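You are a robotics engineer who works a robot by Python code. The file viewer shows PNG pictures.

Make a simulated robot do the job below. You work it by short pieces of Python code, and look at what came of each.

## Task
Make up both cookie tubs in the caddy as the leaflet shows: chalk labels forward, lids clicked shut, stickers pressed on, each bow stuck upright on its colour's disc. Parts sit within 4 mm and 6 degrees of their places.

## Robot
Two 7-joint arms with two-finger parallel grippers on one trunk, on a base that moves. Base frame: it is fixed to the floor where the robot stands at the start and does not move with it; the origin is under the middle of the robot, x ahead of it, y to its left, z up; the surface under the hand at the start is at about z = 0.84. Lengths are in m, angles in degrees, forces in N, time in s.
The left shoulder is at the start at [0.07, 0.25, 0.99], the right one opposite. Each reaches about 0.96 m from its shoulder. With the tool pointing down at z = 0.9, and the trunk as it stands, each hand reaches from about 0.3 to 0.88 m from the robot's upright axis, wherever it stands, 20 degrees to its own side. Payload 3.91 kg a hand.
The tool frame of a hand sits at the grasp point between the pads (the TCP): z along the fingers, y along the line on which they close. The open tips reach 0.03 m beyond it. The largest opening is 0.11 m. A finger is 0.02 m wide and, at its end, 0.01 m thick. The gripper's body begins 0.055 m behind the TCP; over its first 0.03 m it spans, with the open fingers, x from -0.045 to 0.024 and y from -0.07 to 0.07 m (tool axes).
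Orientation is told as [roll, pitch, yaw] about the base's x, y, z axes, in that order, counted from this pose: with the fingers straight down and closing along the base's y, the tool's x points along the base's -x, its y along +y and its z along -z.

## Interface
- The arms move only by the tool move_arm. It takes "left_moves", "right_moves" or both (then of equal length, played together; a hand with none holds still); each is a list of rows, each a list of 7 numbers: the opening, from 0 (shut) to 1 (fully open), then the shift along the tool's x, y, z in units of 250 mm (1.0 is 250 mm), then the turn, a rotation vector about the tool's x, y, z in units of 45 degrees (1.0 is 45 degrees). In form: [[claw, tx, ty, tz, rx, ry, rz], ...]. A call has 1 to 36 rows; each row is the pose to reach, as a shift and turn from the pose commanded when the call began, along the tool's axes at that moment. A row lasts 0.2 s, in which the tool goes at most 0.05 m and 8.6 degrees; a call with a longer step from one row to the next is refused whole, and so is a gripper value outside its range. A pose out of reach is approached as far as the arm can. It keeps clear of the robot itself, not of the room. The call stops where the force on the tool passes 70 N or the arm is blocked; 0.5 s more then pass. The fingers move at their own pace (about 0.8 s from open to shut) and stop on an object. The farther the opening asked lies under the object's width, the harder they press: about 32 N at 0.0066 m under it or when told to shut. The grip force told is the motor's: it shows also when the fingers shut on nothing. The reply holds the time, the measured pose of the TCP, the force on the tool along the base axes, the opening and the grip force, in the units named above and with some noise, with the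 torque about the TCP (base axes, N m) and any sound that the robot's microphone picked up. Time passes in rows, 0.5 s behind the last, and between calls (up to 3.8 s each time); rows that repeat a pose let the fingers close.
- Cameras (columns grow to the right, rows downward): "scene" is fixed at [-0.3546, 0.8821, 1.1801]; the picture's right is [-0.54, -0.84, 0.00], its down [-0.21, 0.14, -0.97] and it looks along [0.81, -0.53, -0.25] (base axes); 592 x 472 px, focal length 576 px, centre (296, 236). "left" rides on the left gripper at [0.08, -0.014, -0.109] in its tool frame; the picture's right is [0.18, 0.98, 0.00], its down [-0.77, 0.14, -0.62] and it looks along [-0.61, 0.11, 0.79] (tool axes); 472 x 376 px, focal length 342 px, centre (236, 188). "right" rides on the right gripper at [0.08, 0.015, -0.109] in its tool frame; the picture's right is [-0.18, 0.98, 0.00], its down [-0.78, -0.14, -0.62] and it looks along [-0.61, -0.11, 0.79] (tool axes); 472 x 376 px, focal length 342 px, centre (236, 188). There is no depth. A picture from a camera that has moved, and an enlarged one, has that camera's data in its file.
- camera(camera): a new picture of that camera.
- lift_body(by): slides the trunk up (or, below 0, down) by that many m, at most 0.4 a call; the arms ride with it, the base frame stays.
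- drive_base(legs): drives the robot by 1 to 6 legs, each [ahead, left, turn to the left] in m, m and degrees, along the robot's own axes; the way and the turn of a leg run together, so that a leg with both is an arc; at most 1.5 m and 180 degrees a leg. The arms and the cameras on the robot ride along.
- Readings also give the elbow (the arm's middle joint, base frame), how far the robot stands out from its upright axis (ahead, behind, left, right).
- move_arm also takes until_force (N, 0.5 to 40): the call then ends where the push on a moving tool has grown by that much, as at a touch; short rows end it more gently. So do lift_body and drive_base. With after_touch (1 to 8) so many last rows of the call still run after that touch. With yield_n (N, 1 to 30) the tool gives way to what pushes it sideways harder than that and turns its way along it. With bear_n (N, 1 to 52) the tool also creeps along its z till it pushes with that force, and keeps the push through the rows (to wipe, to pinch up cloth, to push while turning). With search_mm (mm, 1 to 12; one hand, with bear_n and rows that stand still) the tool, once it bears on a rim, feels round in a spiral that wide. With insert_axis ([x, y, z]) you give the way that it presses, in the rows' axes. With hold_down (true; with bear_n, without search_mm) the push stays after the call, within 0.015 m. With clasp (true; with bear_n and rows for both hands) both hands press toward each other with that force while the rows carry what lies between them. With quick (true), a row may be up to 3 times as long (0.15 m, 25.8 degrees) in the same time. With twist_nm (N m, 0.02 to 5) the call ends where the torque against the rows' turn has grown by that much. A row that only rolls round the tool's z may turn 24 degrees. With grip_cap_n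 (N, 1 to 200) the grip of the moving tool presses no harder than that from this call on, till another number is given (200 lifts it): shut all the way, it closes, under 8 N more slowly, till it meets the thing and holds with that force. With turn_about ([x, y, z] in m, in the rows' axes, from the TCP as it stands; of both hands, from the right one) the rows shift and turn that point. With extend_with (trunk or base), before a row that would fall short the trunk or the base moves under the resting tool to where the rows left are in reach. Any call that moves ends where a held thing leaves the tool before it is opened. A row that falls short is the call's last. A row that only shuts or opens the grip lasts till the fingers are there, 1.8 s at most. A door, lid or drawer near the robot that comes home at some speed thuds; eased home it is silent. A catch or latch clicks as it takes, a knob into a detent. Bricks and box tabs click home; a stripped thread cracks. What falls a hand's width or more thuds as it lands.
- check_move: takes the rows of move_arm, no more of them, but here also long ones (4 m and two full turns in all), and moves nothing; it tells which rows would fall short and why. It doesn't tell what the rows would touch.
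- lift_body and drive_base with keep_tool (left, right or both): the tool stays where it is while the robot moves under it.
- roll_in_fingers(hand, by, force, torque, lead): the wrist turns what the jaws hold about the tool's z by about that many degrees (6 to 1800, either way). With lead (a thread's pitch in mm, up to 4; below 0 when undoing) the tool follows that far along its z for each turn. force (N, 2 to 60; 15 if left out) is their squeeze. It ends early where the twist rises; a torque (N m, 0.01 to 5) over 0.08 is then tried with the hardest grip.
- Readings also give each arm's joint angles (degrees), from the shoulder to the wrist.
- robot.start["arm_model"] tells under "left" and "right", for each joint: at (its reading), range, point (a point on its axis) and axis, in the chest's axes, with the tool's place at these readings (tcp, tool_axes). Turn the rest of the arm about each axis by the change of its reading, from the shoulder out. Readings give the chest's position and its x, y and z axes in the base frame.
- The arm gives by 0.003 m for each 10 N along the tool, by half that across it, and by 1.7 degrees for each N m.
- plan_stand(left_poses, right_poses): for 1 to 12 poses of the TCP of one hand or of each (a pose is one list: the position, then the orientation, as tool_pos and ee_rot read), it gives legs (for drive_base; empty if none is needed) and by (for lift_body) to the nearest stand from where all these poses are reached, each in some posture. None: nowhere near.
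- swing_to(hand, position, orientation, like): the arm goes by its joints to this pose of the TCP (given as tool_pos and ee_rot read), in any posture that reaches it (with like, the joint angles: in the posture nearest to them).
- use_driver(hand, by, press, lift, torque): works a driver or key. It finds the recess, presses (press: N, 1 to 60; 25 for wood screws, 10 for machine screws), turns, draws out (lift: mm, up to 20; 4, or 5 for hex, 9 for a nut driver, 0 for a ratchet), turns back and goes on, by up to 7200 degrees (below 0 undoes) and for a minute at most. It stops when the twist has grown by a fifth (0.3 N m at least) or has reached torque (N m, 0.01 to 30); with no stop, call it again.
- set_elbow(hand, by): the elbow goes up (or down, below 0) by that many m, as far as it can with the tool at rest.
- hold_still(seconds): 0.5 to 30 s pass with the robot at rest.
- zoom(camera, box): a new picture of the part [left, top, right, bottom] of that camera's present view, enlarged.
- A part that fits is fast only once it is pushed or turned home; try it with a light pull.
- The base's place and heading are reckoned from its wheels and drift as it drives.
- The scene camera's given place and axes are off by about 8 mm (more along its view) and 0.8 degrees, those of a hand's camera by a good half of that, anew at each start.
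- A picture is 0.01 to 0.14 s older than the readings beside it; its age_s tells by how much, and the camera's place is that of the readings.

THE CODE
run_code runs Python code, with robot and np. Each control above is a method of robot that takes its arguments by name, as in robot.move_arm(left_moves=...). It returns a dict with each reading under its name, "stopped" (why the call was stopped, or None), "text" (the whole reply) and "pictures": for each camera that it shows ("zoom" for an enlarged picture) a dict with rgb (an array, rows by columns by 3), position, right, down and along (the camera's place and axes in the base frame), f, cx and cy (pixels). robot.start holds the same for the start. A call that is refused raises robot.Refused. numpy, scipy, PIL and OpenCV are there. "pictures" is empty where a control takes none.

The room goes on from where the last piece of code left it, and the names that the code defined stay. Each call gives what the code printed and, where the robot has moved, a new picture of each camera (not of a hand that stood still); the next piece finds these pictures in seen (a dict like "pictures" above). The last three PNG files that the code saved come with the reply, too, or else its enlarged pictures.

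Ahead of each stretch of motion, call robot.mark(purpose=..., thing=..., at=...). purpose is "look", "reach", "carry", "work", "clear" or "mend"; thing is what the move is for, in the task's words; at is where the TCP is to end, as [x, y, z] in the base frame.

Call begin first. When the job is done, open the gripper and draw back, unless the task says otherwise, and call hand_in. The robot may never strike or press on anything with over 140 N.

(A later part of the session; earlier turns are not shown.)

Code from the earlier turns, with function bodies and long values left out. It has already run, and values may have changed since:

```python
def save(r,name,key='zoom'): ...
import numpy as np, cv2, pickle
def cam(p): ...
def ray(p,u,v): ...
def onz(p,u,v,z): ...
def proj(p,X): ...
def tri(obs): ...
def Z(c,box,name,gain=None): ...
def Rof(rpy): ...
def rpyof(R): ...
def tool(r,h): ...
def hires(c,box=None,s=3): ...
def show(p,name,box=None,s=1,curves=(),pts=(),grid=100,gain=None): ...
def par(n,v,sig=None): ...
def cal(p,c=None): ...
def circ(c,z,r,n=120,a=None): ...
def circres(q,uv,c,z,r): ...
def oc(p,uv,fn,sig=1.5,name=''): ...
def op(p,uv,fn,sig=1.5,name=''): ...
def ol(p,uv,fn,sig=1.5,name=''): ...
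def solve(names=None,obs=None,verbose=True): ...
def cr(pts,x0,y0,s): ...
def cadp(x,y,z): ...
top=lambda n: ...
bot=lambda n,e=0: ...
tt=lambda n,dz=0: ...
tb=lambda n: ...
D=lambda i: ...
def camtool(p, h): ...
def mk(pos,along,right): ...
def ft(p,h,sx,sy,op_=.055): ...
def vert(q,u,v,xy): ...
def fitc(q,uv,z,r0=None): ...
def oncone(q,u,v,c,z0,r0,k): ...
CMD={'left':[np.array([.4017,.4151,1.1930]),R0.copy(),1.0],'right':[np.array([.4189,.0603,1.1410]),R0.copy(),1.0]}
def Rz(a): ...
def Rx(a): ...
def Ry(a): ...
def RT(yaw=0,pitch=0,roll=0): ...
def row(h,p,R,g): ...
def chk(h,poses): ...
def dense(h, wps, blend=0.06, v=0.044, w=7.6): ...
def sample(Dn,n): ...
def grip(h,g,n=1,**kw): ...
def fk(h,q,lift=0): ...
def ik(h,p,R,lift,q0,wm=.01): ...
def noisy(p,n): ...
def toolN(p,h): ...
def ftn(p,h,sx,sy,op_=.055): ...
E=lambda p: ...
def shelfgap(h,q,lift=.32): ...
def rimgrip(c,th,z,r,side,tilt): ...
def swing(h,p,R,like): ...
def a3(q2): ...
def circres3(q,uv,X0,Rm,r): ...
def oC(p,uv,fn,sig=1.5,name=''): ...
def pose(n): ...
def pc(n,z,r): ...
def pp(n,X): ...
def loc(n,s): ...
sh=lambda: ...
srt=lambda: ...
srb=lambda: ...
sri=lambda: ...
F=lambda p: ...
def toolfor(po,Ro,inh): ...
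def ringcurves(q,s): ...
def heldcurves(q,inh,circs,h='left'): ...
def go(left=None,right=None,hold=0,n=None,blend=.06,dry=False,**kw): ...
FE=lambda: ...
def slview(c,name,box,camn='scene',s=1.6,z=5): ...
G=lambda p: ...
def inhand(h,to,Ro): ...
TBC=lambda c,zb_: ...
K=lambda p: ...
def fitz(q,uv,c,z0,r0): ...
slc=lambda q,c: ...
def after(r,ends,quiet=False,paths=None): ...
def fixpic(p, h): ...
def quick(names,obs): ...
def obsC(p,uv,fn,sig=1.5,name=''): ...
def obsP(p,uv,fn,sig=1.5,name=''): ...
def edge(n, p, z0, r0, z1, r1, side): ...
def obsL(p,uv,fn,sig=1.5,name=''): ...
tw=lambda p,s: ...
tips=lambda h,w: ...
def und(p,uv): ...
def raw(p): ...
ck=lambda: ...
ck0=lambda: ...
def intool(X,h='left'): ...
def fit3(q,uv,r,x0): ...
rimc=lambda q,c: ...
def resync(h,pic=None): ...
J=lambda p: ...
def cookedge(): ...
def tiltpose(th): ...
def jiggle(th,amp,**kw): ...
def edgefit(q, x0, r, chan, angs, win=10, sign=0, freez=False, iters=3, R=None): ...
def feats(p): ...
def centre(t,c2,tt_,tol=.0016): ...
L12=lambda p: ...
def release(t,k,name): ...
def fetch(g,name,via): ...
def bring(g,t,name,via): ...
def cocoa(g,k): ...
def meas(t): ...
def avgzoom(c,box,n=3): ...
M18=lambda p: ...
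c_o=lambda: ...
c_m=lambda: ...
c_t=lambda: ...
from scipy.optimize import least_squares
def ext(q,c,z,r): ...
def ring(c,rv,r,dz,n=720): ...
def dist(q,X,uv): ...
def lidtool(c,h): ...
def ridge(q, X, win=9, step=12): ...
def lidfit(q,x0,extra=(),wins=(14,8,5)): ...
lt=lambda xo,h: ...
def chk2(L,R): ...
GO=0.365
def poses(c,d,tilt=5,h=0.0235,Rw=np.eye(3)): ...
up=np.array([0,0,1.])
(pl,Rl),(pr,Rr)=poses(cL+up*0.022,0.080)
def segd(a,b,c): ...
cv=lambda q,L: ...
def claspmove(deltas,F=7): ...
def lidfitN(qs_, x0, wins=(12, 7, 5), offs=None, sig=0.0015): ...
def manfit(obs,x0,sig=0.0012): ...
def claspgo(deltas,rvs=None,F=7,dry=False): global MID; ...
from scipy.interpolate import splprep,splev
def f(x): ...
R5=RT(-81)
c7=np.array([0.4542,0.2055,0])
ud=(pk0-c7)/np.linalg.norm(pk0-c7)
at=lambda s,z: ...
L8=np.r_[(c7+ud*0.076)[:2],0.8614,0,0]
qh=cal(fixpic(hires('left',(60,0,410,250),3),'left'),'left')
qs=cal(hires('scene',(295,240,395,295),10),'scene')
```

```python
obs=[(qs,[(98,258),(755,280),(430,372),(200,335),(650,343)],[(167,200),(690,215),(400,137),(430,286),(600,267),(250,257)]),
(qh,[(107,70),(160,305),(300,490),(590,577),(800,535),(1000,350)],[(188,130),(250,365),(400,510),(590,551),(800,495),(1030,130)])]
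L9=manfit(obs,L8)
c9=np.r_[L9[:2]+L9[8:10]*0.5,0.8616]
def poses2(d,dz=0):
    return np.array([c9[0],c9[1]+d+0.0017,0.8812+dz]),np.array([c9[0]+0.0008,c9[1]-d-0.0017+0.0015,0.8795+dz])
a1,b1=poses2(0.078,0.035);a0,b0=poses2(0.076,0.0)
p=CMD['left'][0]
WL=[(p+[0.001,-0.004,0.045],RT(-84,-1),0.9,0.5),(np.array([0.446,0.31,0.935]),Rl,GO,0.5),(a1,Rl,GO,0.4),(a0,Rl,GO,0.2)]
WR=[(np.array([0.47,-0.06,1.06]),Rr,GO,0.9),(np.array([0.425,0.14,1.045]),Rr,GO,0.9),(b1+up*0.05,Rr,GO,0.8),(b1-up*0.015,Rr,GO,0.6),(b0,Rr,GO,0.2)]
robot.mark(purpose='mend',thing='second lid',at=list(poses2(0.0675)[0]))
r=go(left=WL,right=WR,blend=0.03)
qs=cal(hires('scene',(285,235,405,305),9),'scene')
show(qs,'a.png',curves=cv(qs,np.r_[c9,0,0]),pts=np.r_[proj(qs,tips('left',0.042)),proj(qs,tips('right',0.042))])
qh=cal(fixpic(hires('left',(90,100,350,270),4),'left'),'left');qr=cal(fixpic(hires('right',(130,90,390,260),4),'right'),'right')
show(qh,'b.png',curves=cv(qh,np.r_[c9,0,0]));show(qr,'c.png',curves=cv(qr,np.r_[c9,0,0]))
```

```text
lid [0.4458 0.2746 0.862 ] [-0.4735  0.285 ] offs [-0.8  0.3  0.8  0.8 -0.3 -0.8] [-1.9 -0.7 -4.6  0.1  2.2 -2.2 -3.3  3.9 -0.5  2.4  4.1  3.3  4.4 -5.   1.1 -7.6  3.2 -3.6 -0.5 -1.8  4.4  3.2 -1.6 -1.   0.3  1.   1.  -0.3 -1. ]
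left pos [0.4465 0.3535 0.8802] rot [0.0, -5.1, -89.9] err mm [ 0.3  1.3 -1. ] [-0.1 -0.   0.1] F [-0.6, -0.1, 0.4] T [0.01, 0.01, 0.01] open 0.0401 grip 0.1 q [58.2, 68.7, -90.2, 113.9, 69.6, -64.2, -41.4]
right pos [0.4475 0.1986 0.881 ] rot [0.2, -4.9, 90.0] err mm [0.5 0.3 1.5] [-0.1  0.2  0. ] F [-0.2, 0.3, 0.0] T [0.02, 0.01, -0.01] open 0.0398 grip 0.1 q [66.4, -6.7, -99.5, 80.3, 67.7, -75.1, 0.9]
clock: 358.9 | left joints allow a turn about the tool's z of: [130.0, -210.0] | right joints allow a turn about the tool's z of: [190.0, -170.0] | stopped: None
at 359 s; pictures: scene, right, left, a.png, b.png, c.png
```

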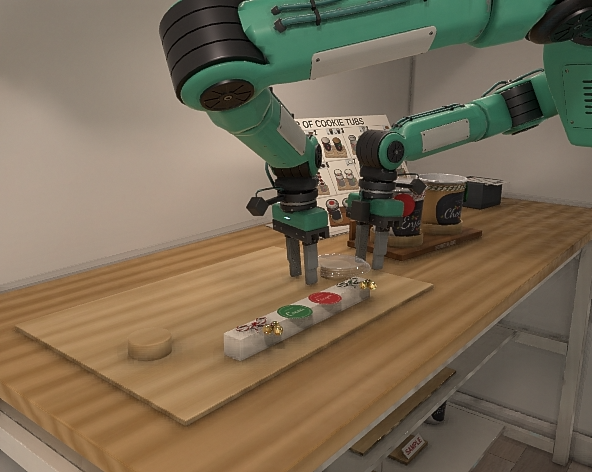

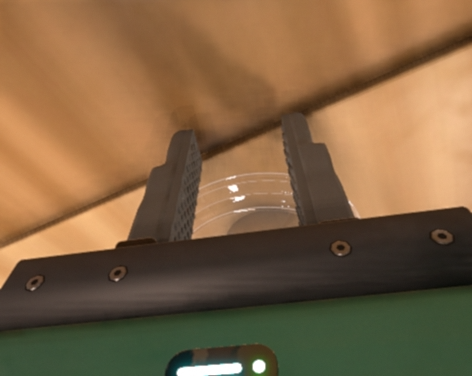

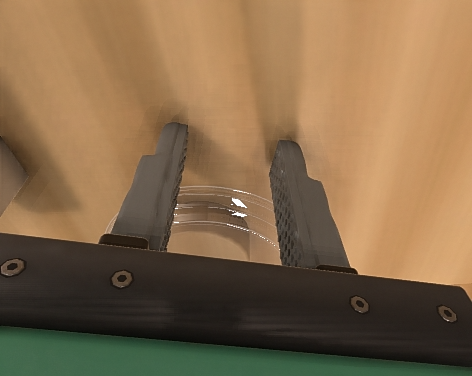

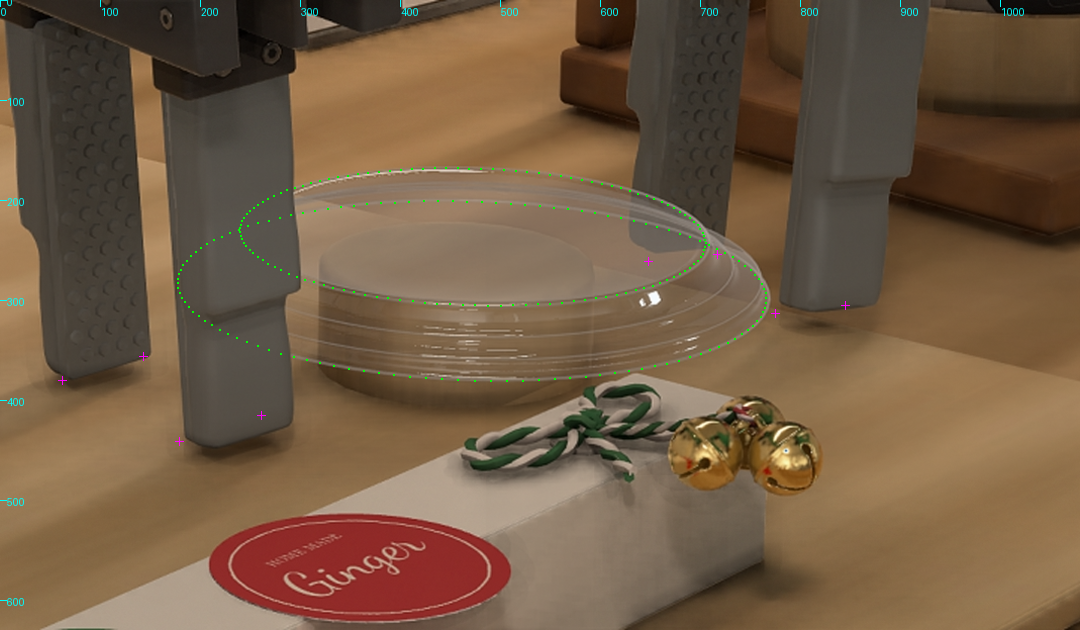

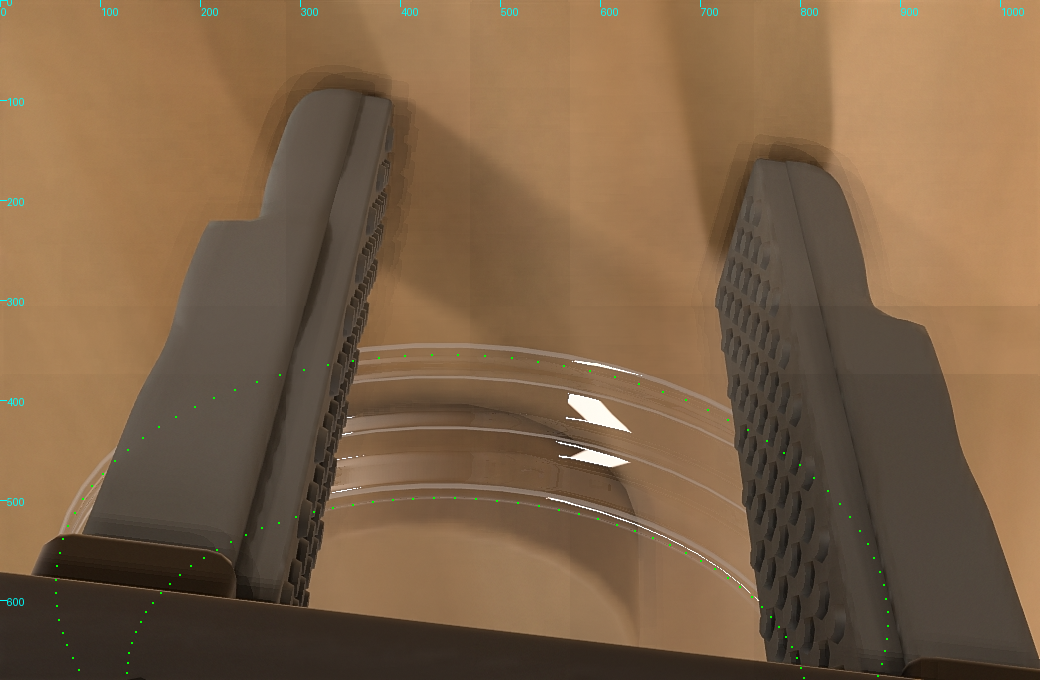

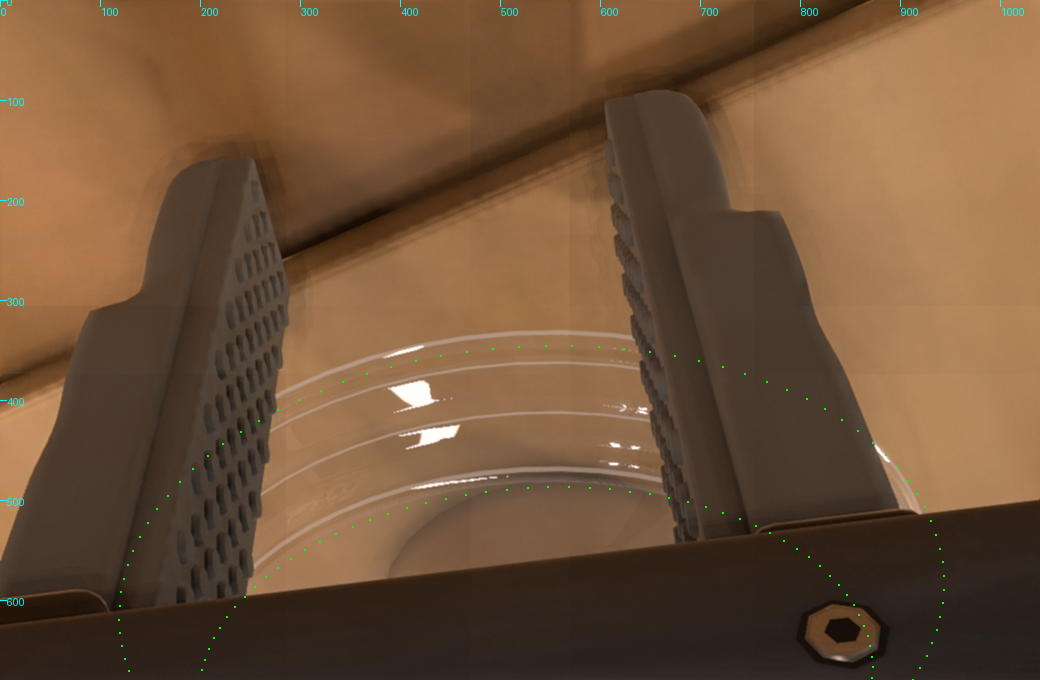

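```python
a,b=poses2(0.0685)
r=go(left=[(a+[0,0.0008,0],Rl,GO,0.07)],right=[(b+[0,-0.001,0],Rr,GO,0.07)])
MID=c9.copy()
robot.mark(purpose='carry',thing='second lid',at=[0.567,-0.043,1.0])
r=claspgo([up*z for z in (0,0,0,0,0,0,0,0.001,0.003,0.007,0.012,0.018,0.024,0.028,0.030,0.030)],F=18)
qs=cal(hires('scene',(295,222,405,290),10),'scene')
show(qs,'a.png',curves=cv(qs,np.r_[MID,0,0]))
qh=cal(fixpic(hires('left',(90,100,350,270),4),'left'),'left');qr=cal(fixpic(hires('right',(130,90,390,260),4),'right'),'right')
show(qh,'b.png',curves=cv(qh,np.r_[MID,0,0]));show(qr,'c.png',curves=cv(qr,np.r_[MID,0,0]))
```

```text
left pos [0.4459 0.345  0.8823] rot [0.0, -5.1, -89.9] err mm [-0.3 -0.5  1.1] [-0.1 -0.   0.1] F [-0.1, -0.1, -0.7] T [-0.04, 0.0, -0.02] open 0.0401 grip 0.0 q [58.2, 67.9, -90.0, 114.3, 69.2, -64.8, -40.3]
right pos [0.4463 0.2057 0.8822] rot [0.3, -4.9, 90.0] err mm [-0.7  0.9  2.7] [-0.1  0.3  0. ] F [-0.2, -0.2, 0.5] T [0.01, 0.03, 0.0] open 0.0398 grip 0.0 q [66.3, -7.7, -99.4, 79.1, 67.7, -75.2, 0.7]
clock: 360.1 | left joints allow a turn about the tool's z of: [130.0, -210.0] | right joints allow a turn about the tool's z of: [190.0, -170.0] | stopped: None
clock: 363.5
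left_tool_pos: [0.4473, 0.3445, 0.9109]
left_ee_rot: [0.0, -4.1, -89.8]
left_force: [0.8, 17.4, 0.3]
left_torque: [0.31, -0.01, -0.07]
left_opening: 0.0401
left_grasp_force: 0.4
left_joint angles: [60.2, 69.1, -88.3, 117.1, 70.4, -68.8, -39.3]
right_tool_pos: [0.4473, 0.2065, 0.9096]
right_ee_rot: [0.2, -3.9, 90.3]
right_force: [-2.5, -18.2, 0.0]
right_torque: [-0.34, -0.02, 0.2]
right_opening: 0.0403
right_grasp_force: 0.9
right_joint angles: [68.3, -8.1, -97.5, 80.5, 69.3, -78.6, 1.1]
cmd [0.4461 0.3454 0.9113] [0.4469 0.205  0.9099]
at 364 s; pictures: scene, right, left, a.png, b.png, c.png
```

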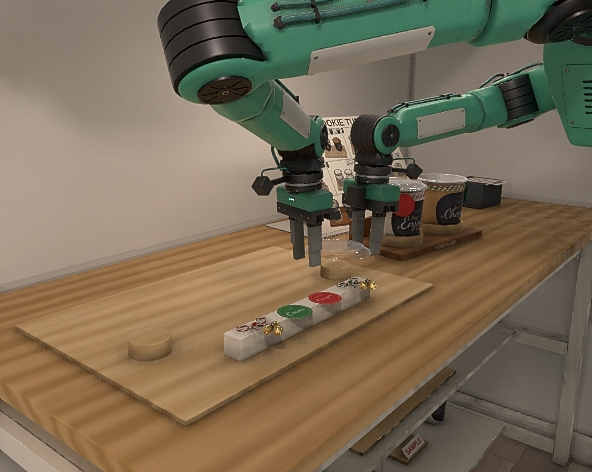

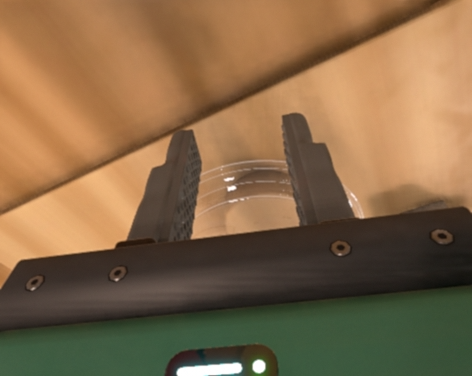

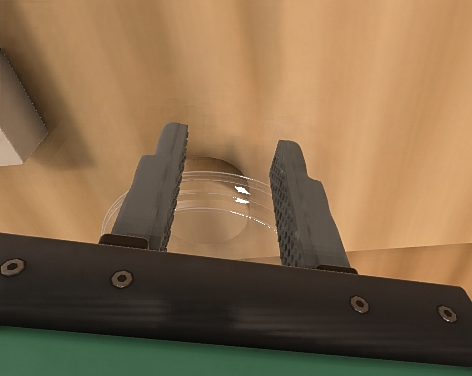

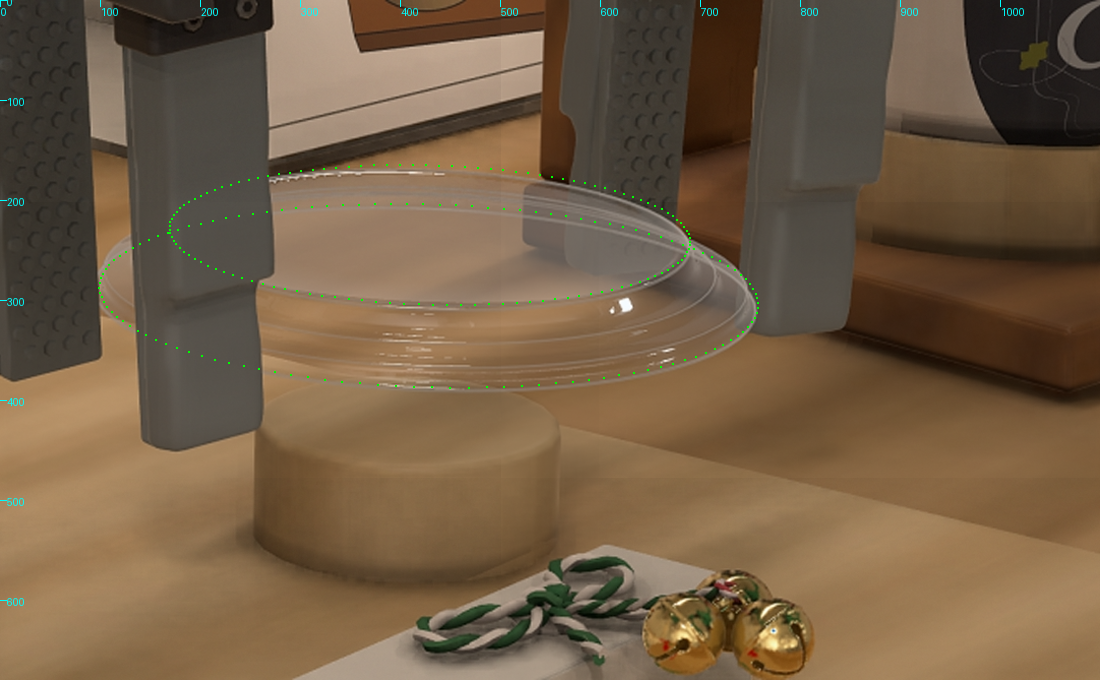

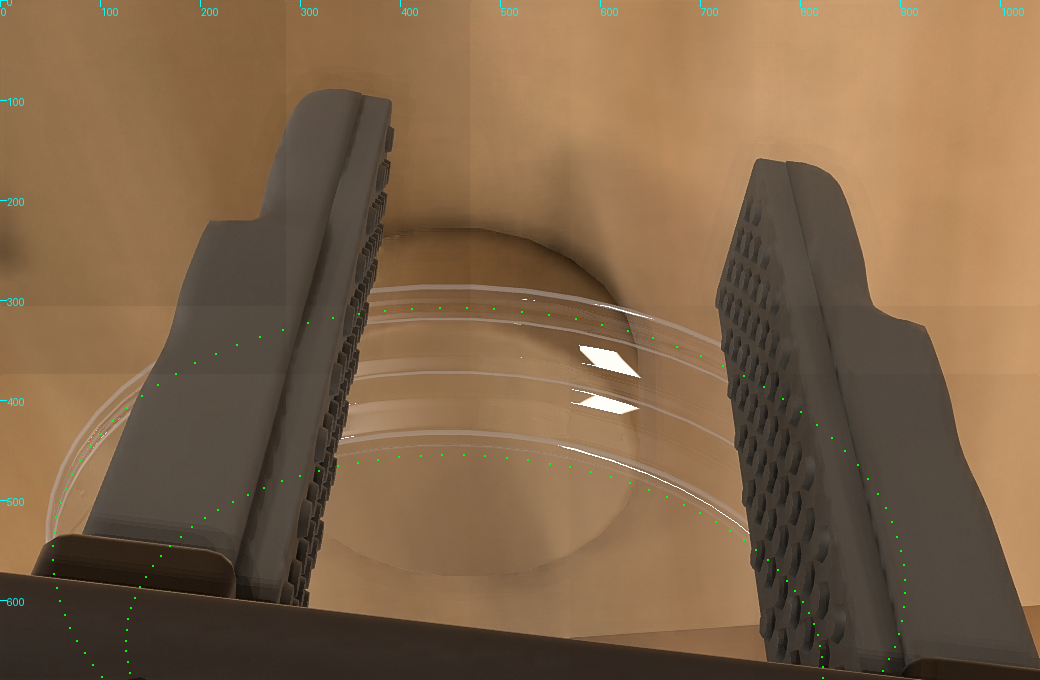

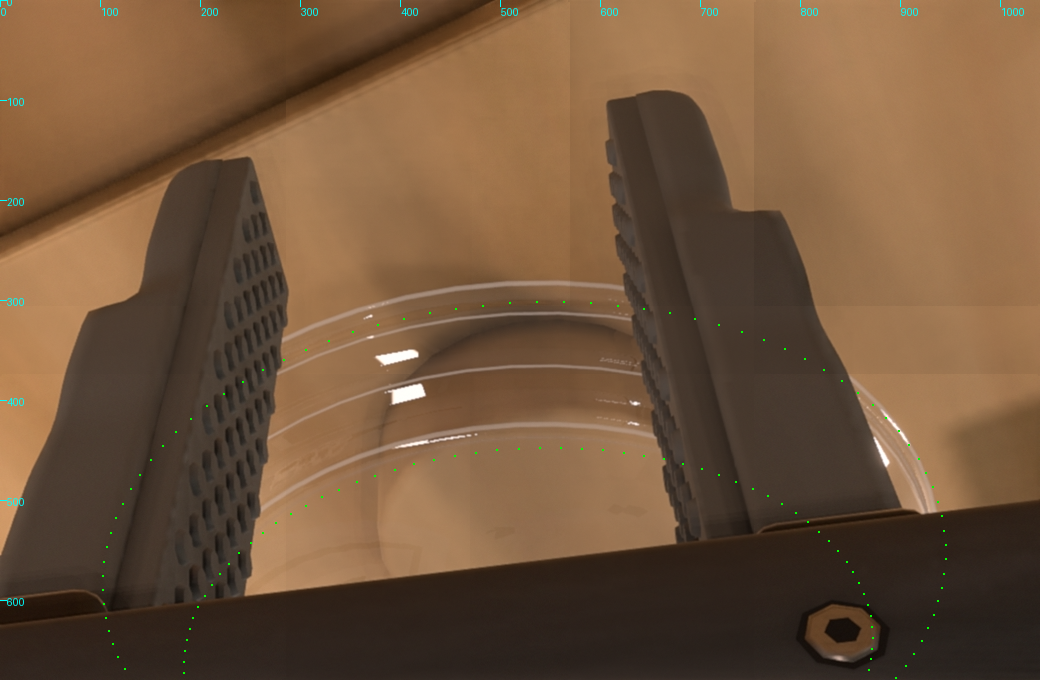

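```python
def spl(W,n,a=4,b=4):
    W=np.array(W);tck,_=splprep(W.T,s=0,k=min(3,len(W)-1));C=np.array(splev(np.linspace(0,1,600),tck)).T
    S=np.r_[0,np.cumsum(np.linalg.norm(np.diff(C,axis=0),axis=1))]
    v=np.minimum(np.minimum(np.arange(1,n+1)/a,(n-np.arange(n))/b),1);s=np.cumsum(v)/v.sum()
    print('len',S[-1],'peak mm/row',S[-1]/v.sum()*1000)
    return np.array([np.interp(s*S[-1],S,C[:,k]) for k in range(3)]).T
def look3(box):
    global qs,qh,qr
    qs=cal(hires('scene',box,10),'scene');show(qs,'a.png',curves=cv(qs,np.r_[MID,0,0]))
    qh=cal(fixpic(hires('left',(90,100,350,270),4),'left'),'left');qr=cal(fixpic(hires('right',(130,90,390,260),4),'right'),'right')
    show(qh,'b.png');show(qr,'c.png')
pp_=spl([MID,[0.448,0.271,0.95],[0.456,0.25,1.0],[0.470,0.205,1.022]],24)
r=claspgo([p-MID for p in pp_],F=18)
look3((305,140,415,210))
```

```text
len 0.1676453295009221 peak mm/row 7.983110928615337
clock: 368.7
left_tool_pos: [0.4714, 0.2729, 1.0424]
left_ee_rot: [-0.1, -4.2, -89.8]
left_force: [0.7, 17.7, 0.5]
left_torque: [0.34, 0.07, -0.11]
left_opening: 0.0403
left_grasp_force: 0.3
left_joint angles: [71.0, 62.4, -79.5, 122.7, 81.1, -85.8, -30.2]
right_tool_pos: [0.4714, 0.1387, 1.0394]
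right_ee_rot: [0.1, -3.9, 90.2]
right_force: [0.6, -18.0, 0.0]
right_torque: [-0.39, -0.08, 0.24]
right_opening: 0.0407
right_grasp_force: 1.2
right_joint angles: [77.1, 2.4, -87.4, 95.0, 77.2, -89.2, 1.6]
cmd [0.4699 0.2759 1.0417] [0.4707 0.1355 1.0403]
at 369 s; pictures: scene, right, left, a.png, b.png, c.png
```

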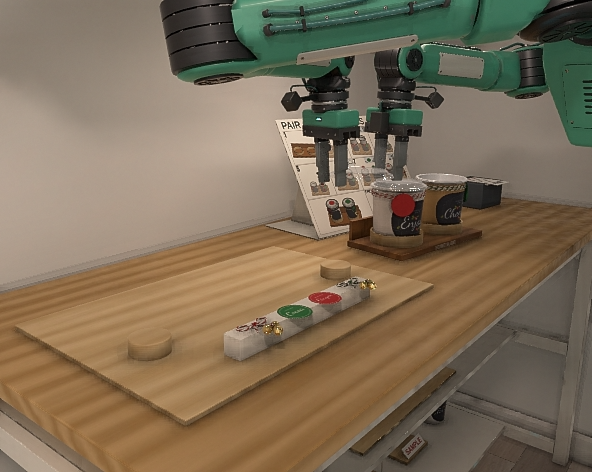

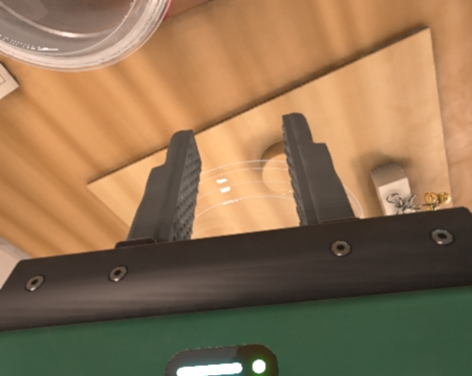

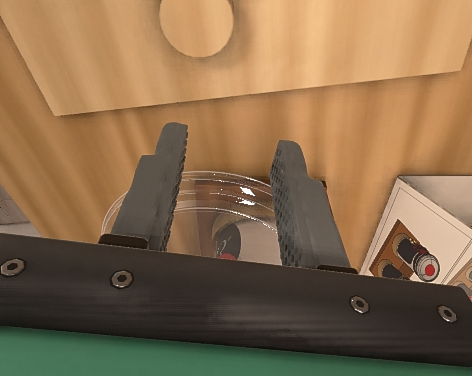

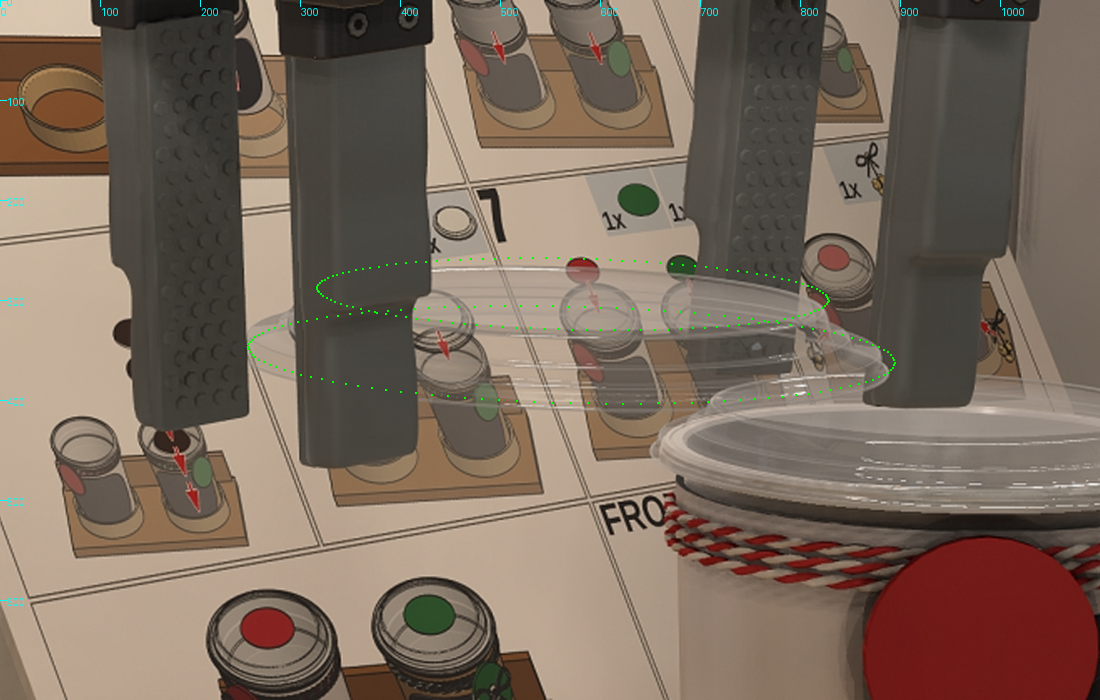

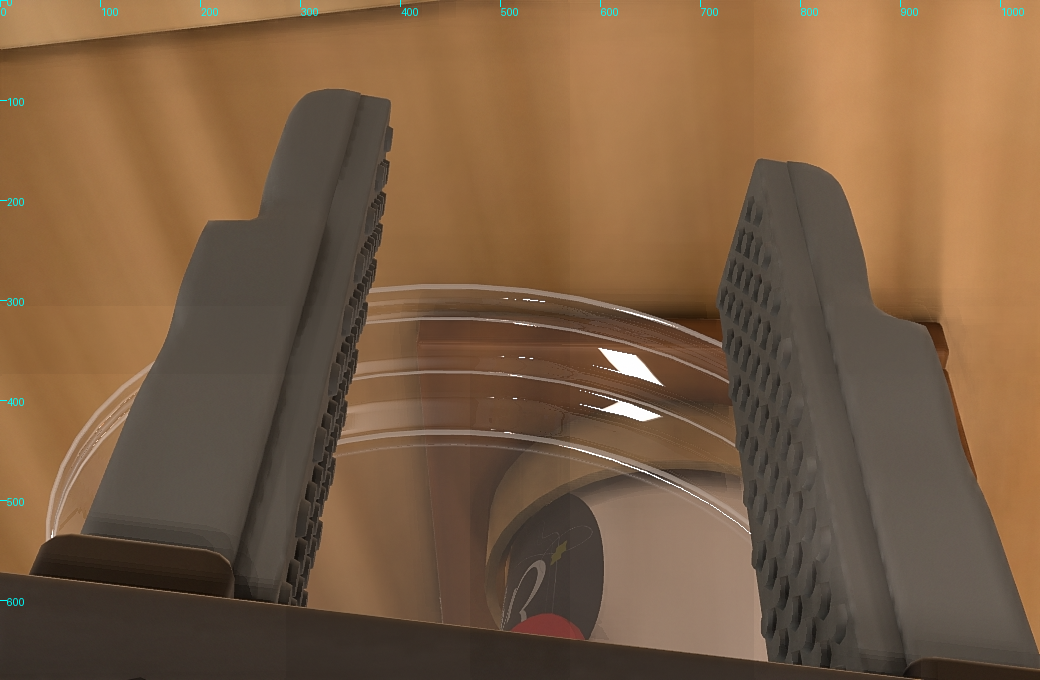

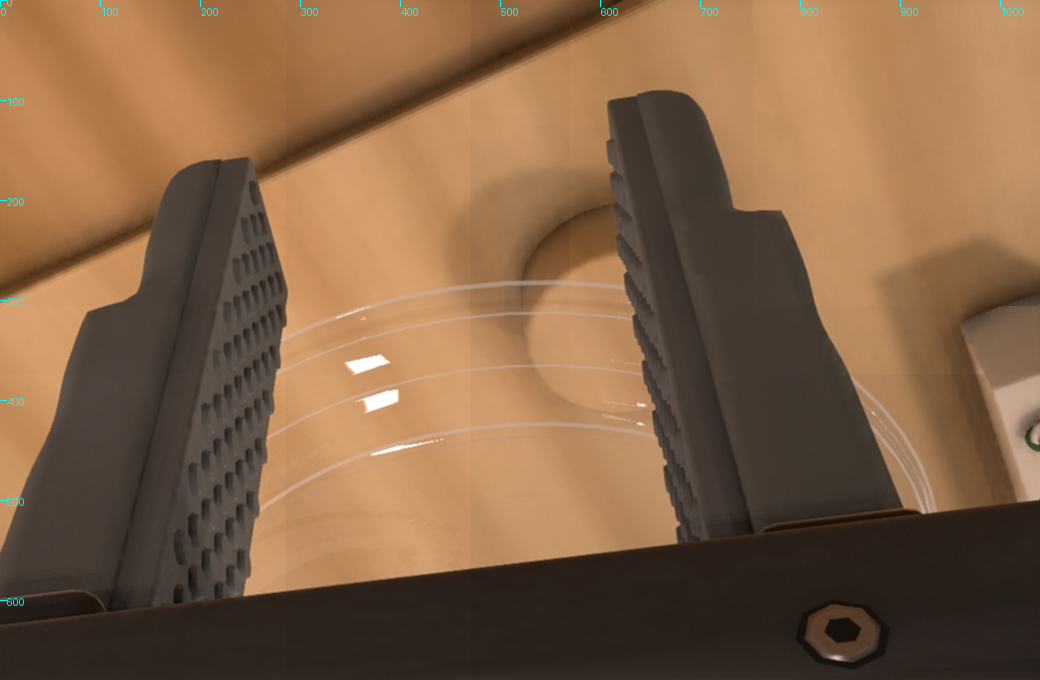

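```python
pp_=spl([MID,[0.495,0.125,1.022],[0.52,0.045,1.022]],26,a=6,b=5)
r=claspgo([p-MID for p in pp_],F=18)
gap=r['left_tool_pos'][1]-r['right_tool_pos'][1];print('gap',gap)
assert gap>0.128
pp_=spl([MID,[0.545,-0.04,1.022],[0.563,-0.098,1.016],[0.567,-0.1095,1.001]],30,a=6,b=7)
r=claspgo([p-MID for p in pp_],F=18)
qs=cal(hires('scene',(400,150,485,205),13),'scene');show(qs,'a.png',curves=cv(qs,np.r_[MID,0,0]))
qh=cal(fixpic(hires('left',(90,100,350,270),4),'left'),'left');qr=cal(fixpic(hires('right',(130,90,390,260),4),'right'),'right')
show(qh,'b.png');show(qr,'c.png')
```

```text
len 0.16763054614240194 peak mm/row 7.796769588018696
clock: 374.4
left_tool_pos: [0.5218, 0.1133, 1.0412]
left_ee_rot: [-0.2, -3.9, -89.7]
left_force: [1.0, 19.4, -0.3]
left_torque: [0.4, 0.03, -0.09]
left_opening: 0.0404
left_grasp_force: 1.6
left_joint angles: [72.8, 36.7, -80.1, 111.1, 78.1, -90.6, -17.1]
right_tool_pos: [0.5211, -0.0234, 1.0403]
right_ee_rot: [0.2, -3.9, 90.1]
right_force: [-1.9, -19.0, -0.3]
right_torque: [-0.36, -0.02, 0.2]
right_opening: 0.0404
right_grasp_force: 1.9
right_joint angles: [76.4, 24.3, -84.7, 105.0, 78.7, -88.9, -10.4]
cmd [0.5199 0.1159 1.0417] [ 0.5207 -0.0245  1.0403]
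gap 0.1367
len 0.17341676613299034 peak mm/row 7.078235352366953
clock: 380.8
left_tool_pos: [0.5687, -0.0415, 1.0216]
left_ee_rot: [-0.3, -3.9, -89.9]
left_force: [-0.5, 18.8, 0.8]
left_torque: [0.29, 0.03, -0.18]
left_opening: 0.0406
left_grasp_force: 1.8
left_joint angles: [73.1, 13.3, -81.8, 89.6, 74.4, -90.1, -15.4]
right_tool_pos: [0.5675, -0.1779, 1.0199]
right_ee_rot: [0.2, -4.0, 90.0]
right_force: [-0.6, -19.4, -0.1]
right_torque: [-0.37, -0.06, 0.12]
right_opening: 0.0407
right_grasp_force: 2.4
right_joint angles: [73.6, 42.2, -82.4, 103.9, 79.3, -86.0, -29.2]
cmd [ 0.5669 -0.0386  1.0207] [ 0.5677 -0.179   1.0193]
at 381 s; pictures: scene, right, left, a.png, b.png, c.png
```

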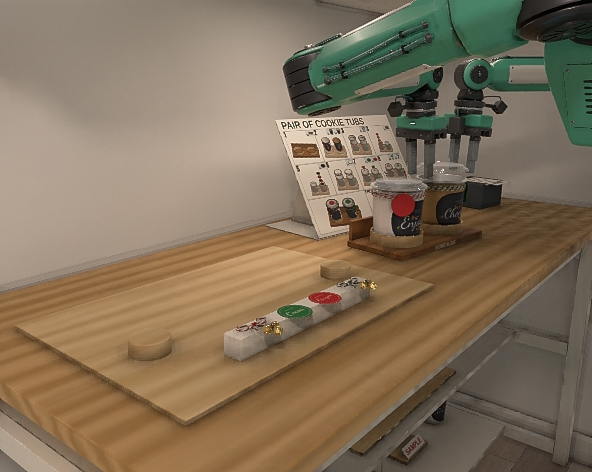

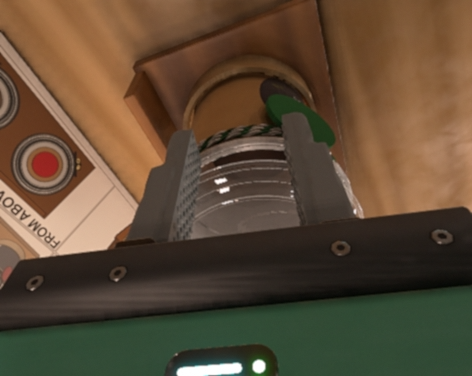

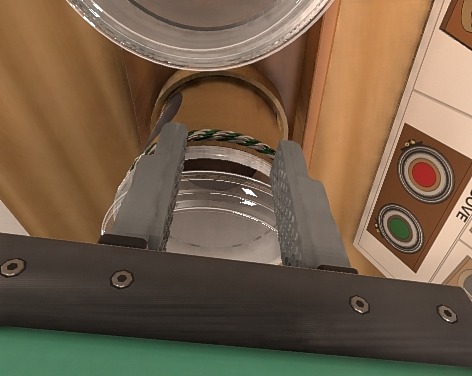

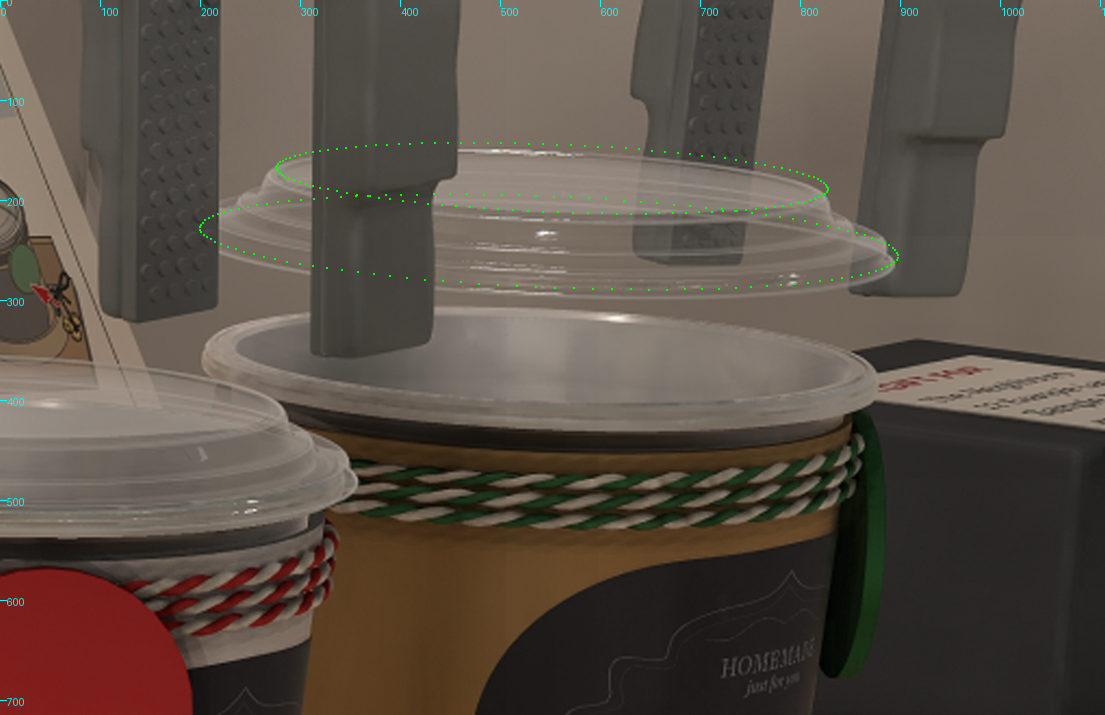

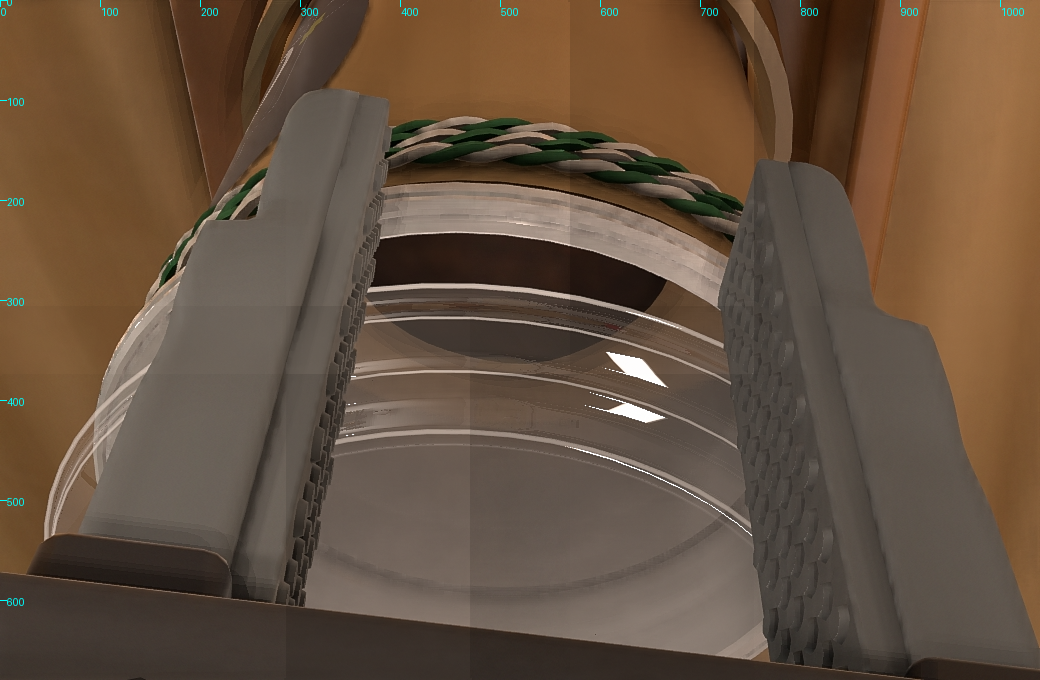

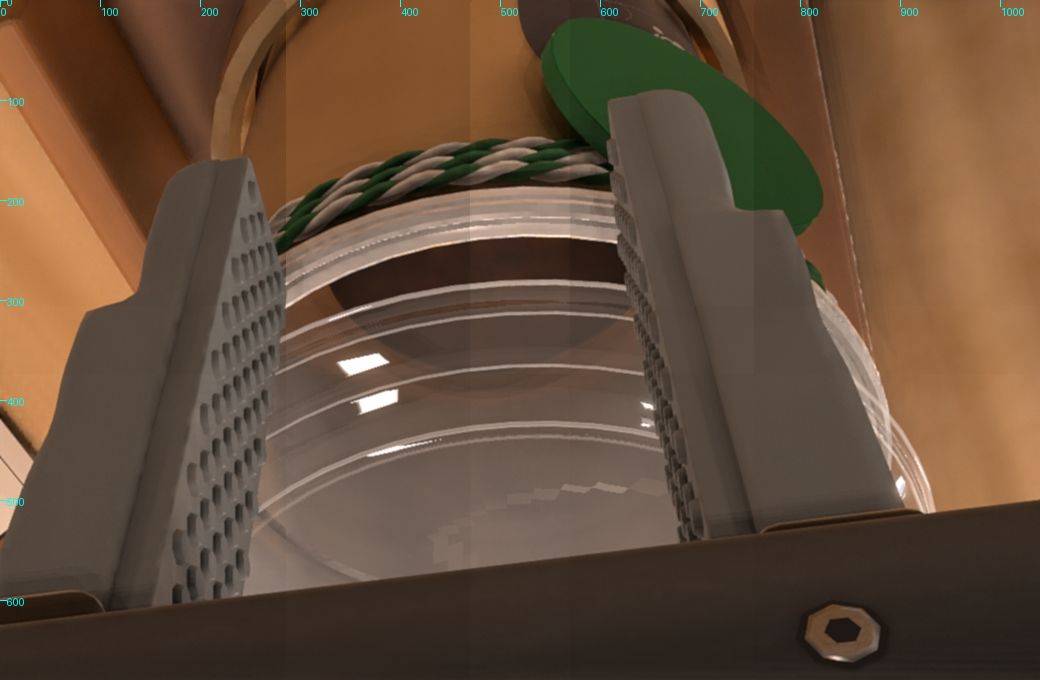

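```python
def relfit(obs,xl,xt):
    n=len(obs)
    def f(x):
        o=[]
        for i,(q,a,b,ti,to) in enumerate(obs):
            d=x[8+3*i:11+3*i];c=x[:3]+d;t_=x[5:8]+d
            if len(a):o+=list(dist(q,ring(c,x[3:5],0.0597,0.0003),a))
            if len(b):o+=list(dist(q,ring(c,x[3:5],0.0471,0.0111),b))
            if len(ti):o+=list(dist(q,ring(t_,[0,0],0.0522,0),ti))
            if len(to):o+=list(dist(q,ring(t_,[0,0],0.0584,-0.0035),to))
        return np.r_[o,x[8:]/0.003*1.5,(x[7]-0.9795)/0.0005]
    s=least_squares(f,np.r_[xl[:5],xt,np.zeros(3*n)],x_scale=[1e-3]*3+[.02]*2+[1e-3]*(3+3*n),loss='soft_l1',f_scale=2);x=s.x
    print('lid',x[:3],np.degrees(x[3:5]),'tub',x[5:8],'tub-lid',np.round((x[5:8]-x[:3])*1000,1),'offs',np.round(x[8:]*1000,1),np.round(s.fun,1));return x
obs=[(qs,[(894,262),(650,297),(500,290),(800,288),(230,252)],[(828,196),(520,150),(275,175),(700,163)],[],[(202,360),(877,388),(600,430)]),
(qh,[(370,290),(450,286),(600,304),(720,345),(48,530),(100,412)],[(340,441),(450,432),(600,454),(745,531)],[(385,236),(470,232),(600,253),(715,302)],[(385,187),(470,181),(600,196),(725,246),(95,440)]),
(qr,[(285,340),(400,297),(540,282),(625,287),(930,490)],[(265,508),(400,445),(540,424),(650,434)],[(285,305),(400,255),(530,236),(615,241)],[(290,252),(400,208),(530,186),(610,190),(888,420)])]
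X=relfit(obs,np.r_[MID,0,0],[0.567,-0.11,0.9795])
```

```text
lid [ 0.5672 -0.1091  0.9985] [ 0.0271 -0.1358] tub [ 0.5664 -0.1088  0.9795] tub-lid [ -0.8   0.3 -19. ] offs [ 1.1 -1.3  1.1 -1.2  1.4  0.7  0.1 -0.1 -2. ] [ 1.7 -1.1  1.2  1.9  1.1 -2.1 -0.1 -0.3  0.3  1.2  1.4 -1.7 -0.7 -0.6 -0.7 -1.6  0.1  2.2 -0.7 -0.4  0.3  5.1 -1.5 -0.4  0.5 -2.5  6.   4.6  1.
 -1.1 -3.5  0.1 -2.5 -0.7 -0.5 -0.6 -0.3  1.4  0.4  0.5 -4.7 -1.8 -1.5 -2.9  5.7  6.9  3.   2.   0.5  0.5 -0.7  0.5 -0.6  0.7  0.3  0.1 -0.  -1.
 -0. ]
at 381 s; pictures: none, as the robot has not moved
```

```python
d=np.array([-0.0008,0.0003,-0.015])
r=claspgo([d*s for s in (0.05,0.15,0.3,0.48,0.66,0.82,0.94,1,1)],F=14)
qs=cal(hires('scene',(400,150,485,205),13),'scene');show(qs,'a.png')
qh=cal(fixpic(hires('left',(90,100,350,270),4),'left'),'left');qr=cal(fixpic(hires('right',(130,90,390,260),4),'right'),'right')
show(qh,'b.png');show(qr,'c.png')
```

```text
clock: 382.9
left_tool_pos: [0.5686, -0.0427, 1.005]
left_ee_rot: [-0.2, -4.3, -89.9]
left_force: [-0.2, 14.6, -0.5]
left_torque: [0.3, -0.01, -0.1]
left_opening: 0.0406
left_grasp_force: 2.1
left_joint angles: [71.8, 13.4, -82.4, 89.4, 73.3, -88.8, -15.6]
right_tool_pos: [0.5669, -0.1773, 1.0051]
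right_ee_rot: [0.3, -4.2, 90.0]
right_force: [-0.1, -13.9, 0.4]
right_torque: [-0.22, 0.04, 0.08]
right_opening: 0.0408
right_grasp_force: 3.0
right_joint angles: [72.3, 42.2, -82.8, 103.5, 78.2, -84.7, -29.5]
cmd [ 0.5661 -0.0383  1.0057] [ 0.5669 -0.1787  1.0043]
at 383 s; pictures: scene, right, left, a.png, b.png, c.png
```

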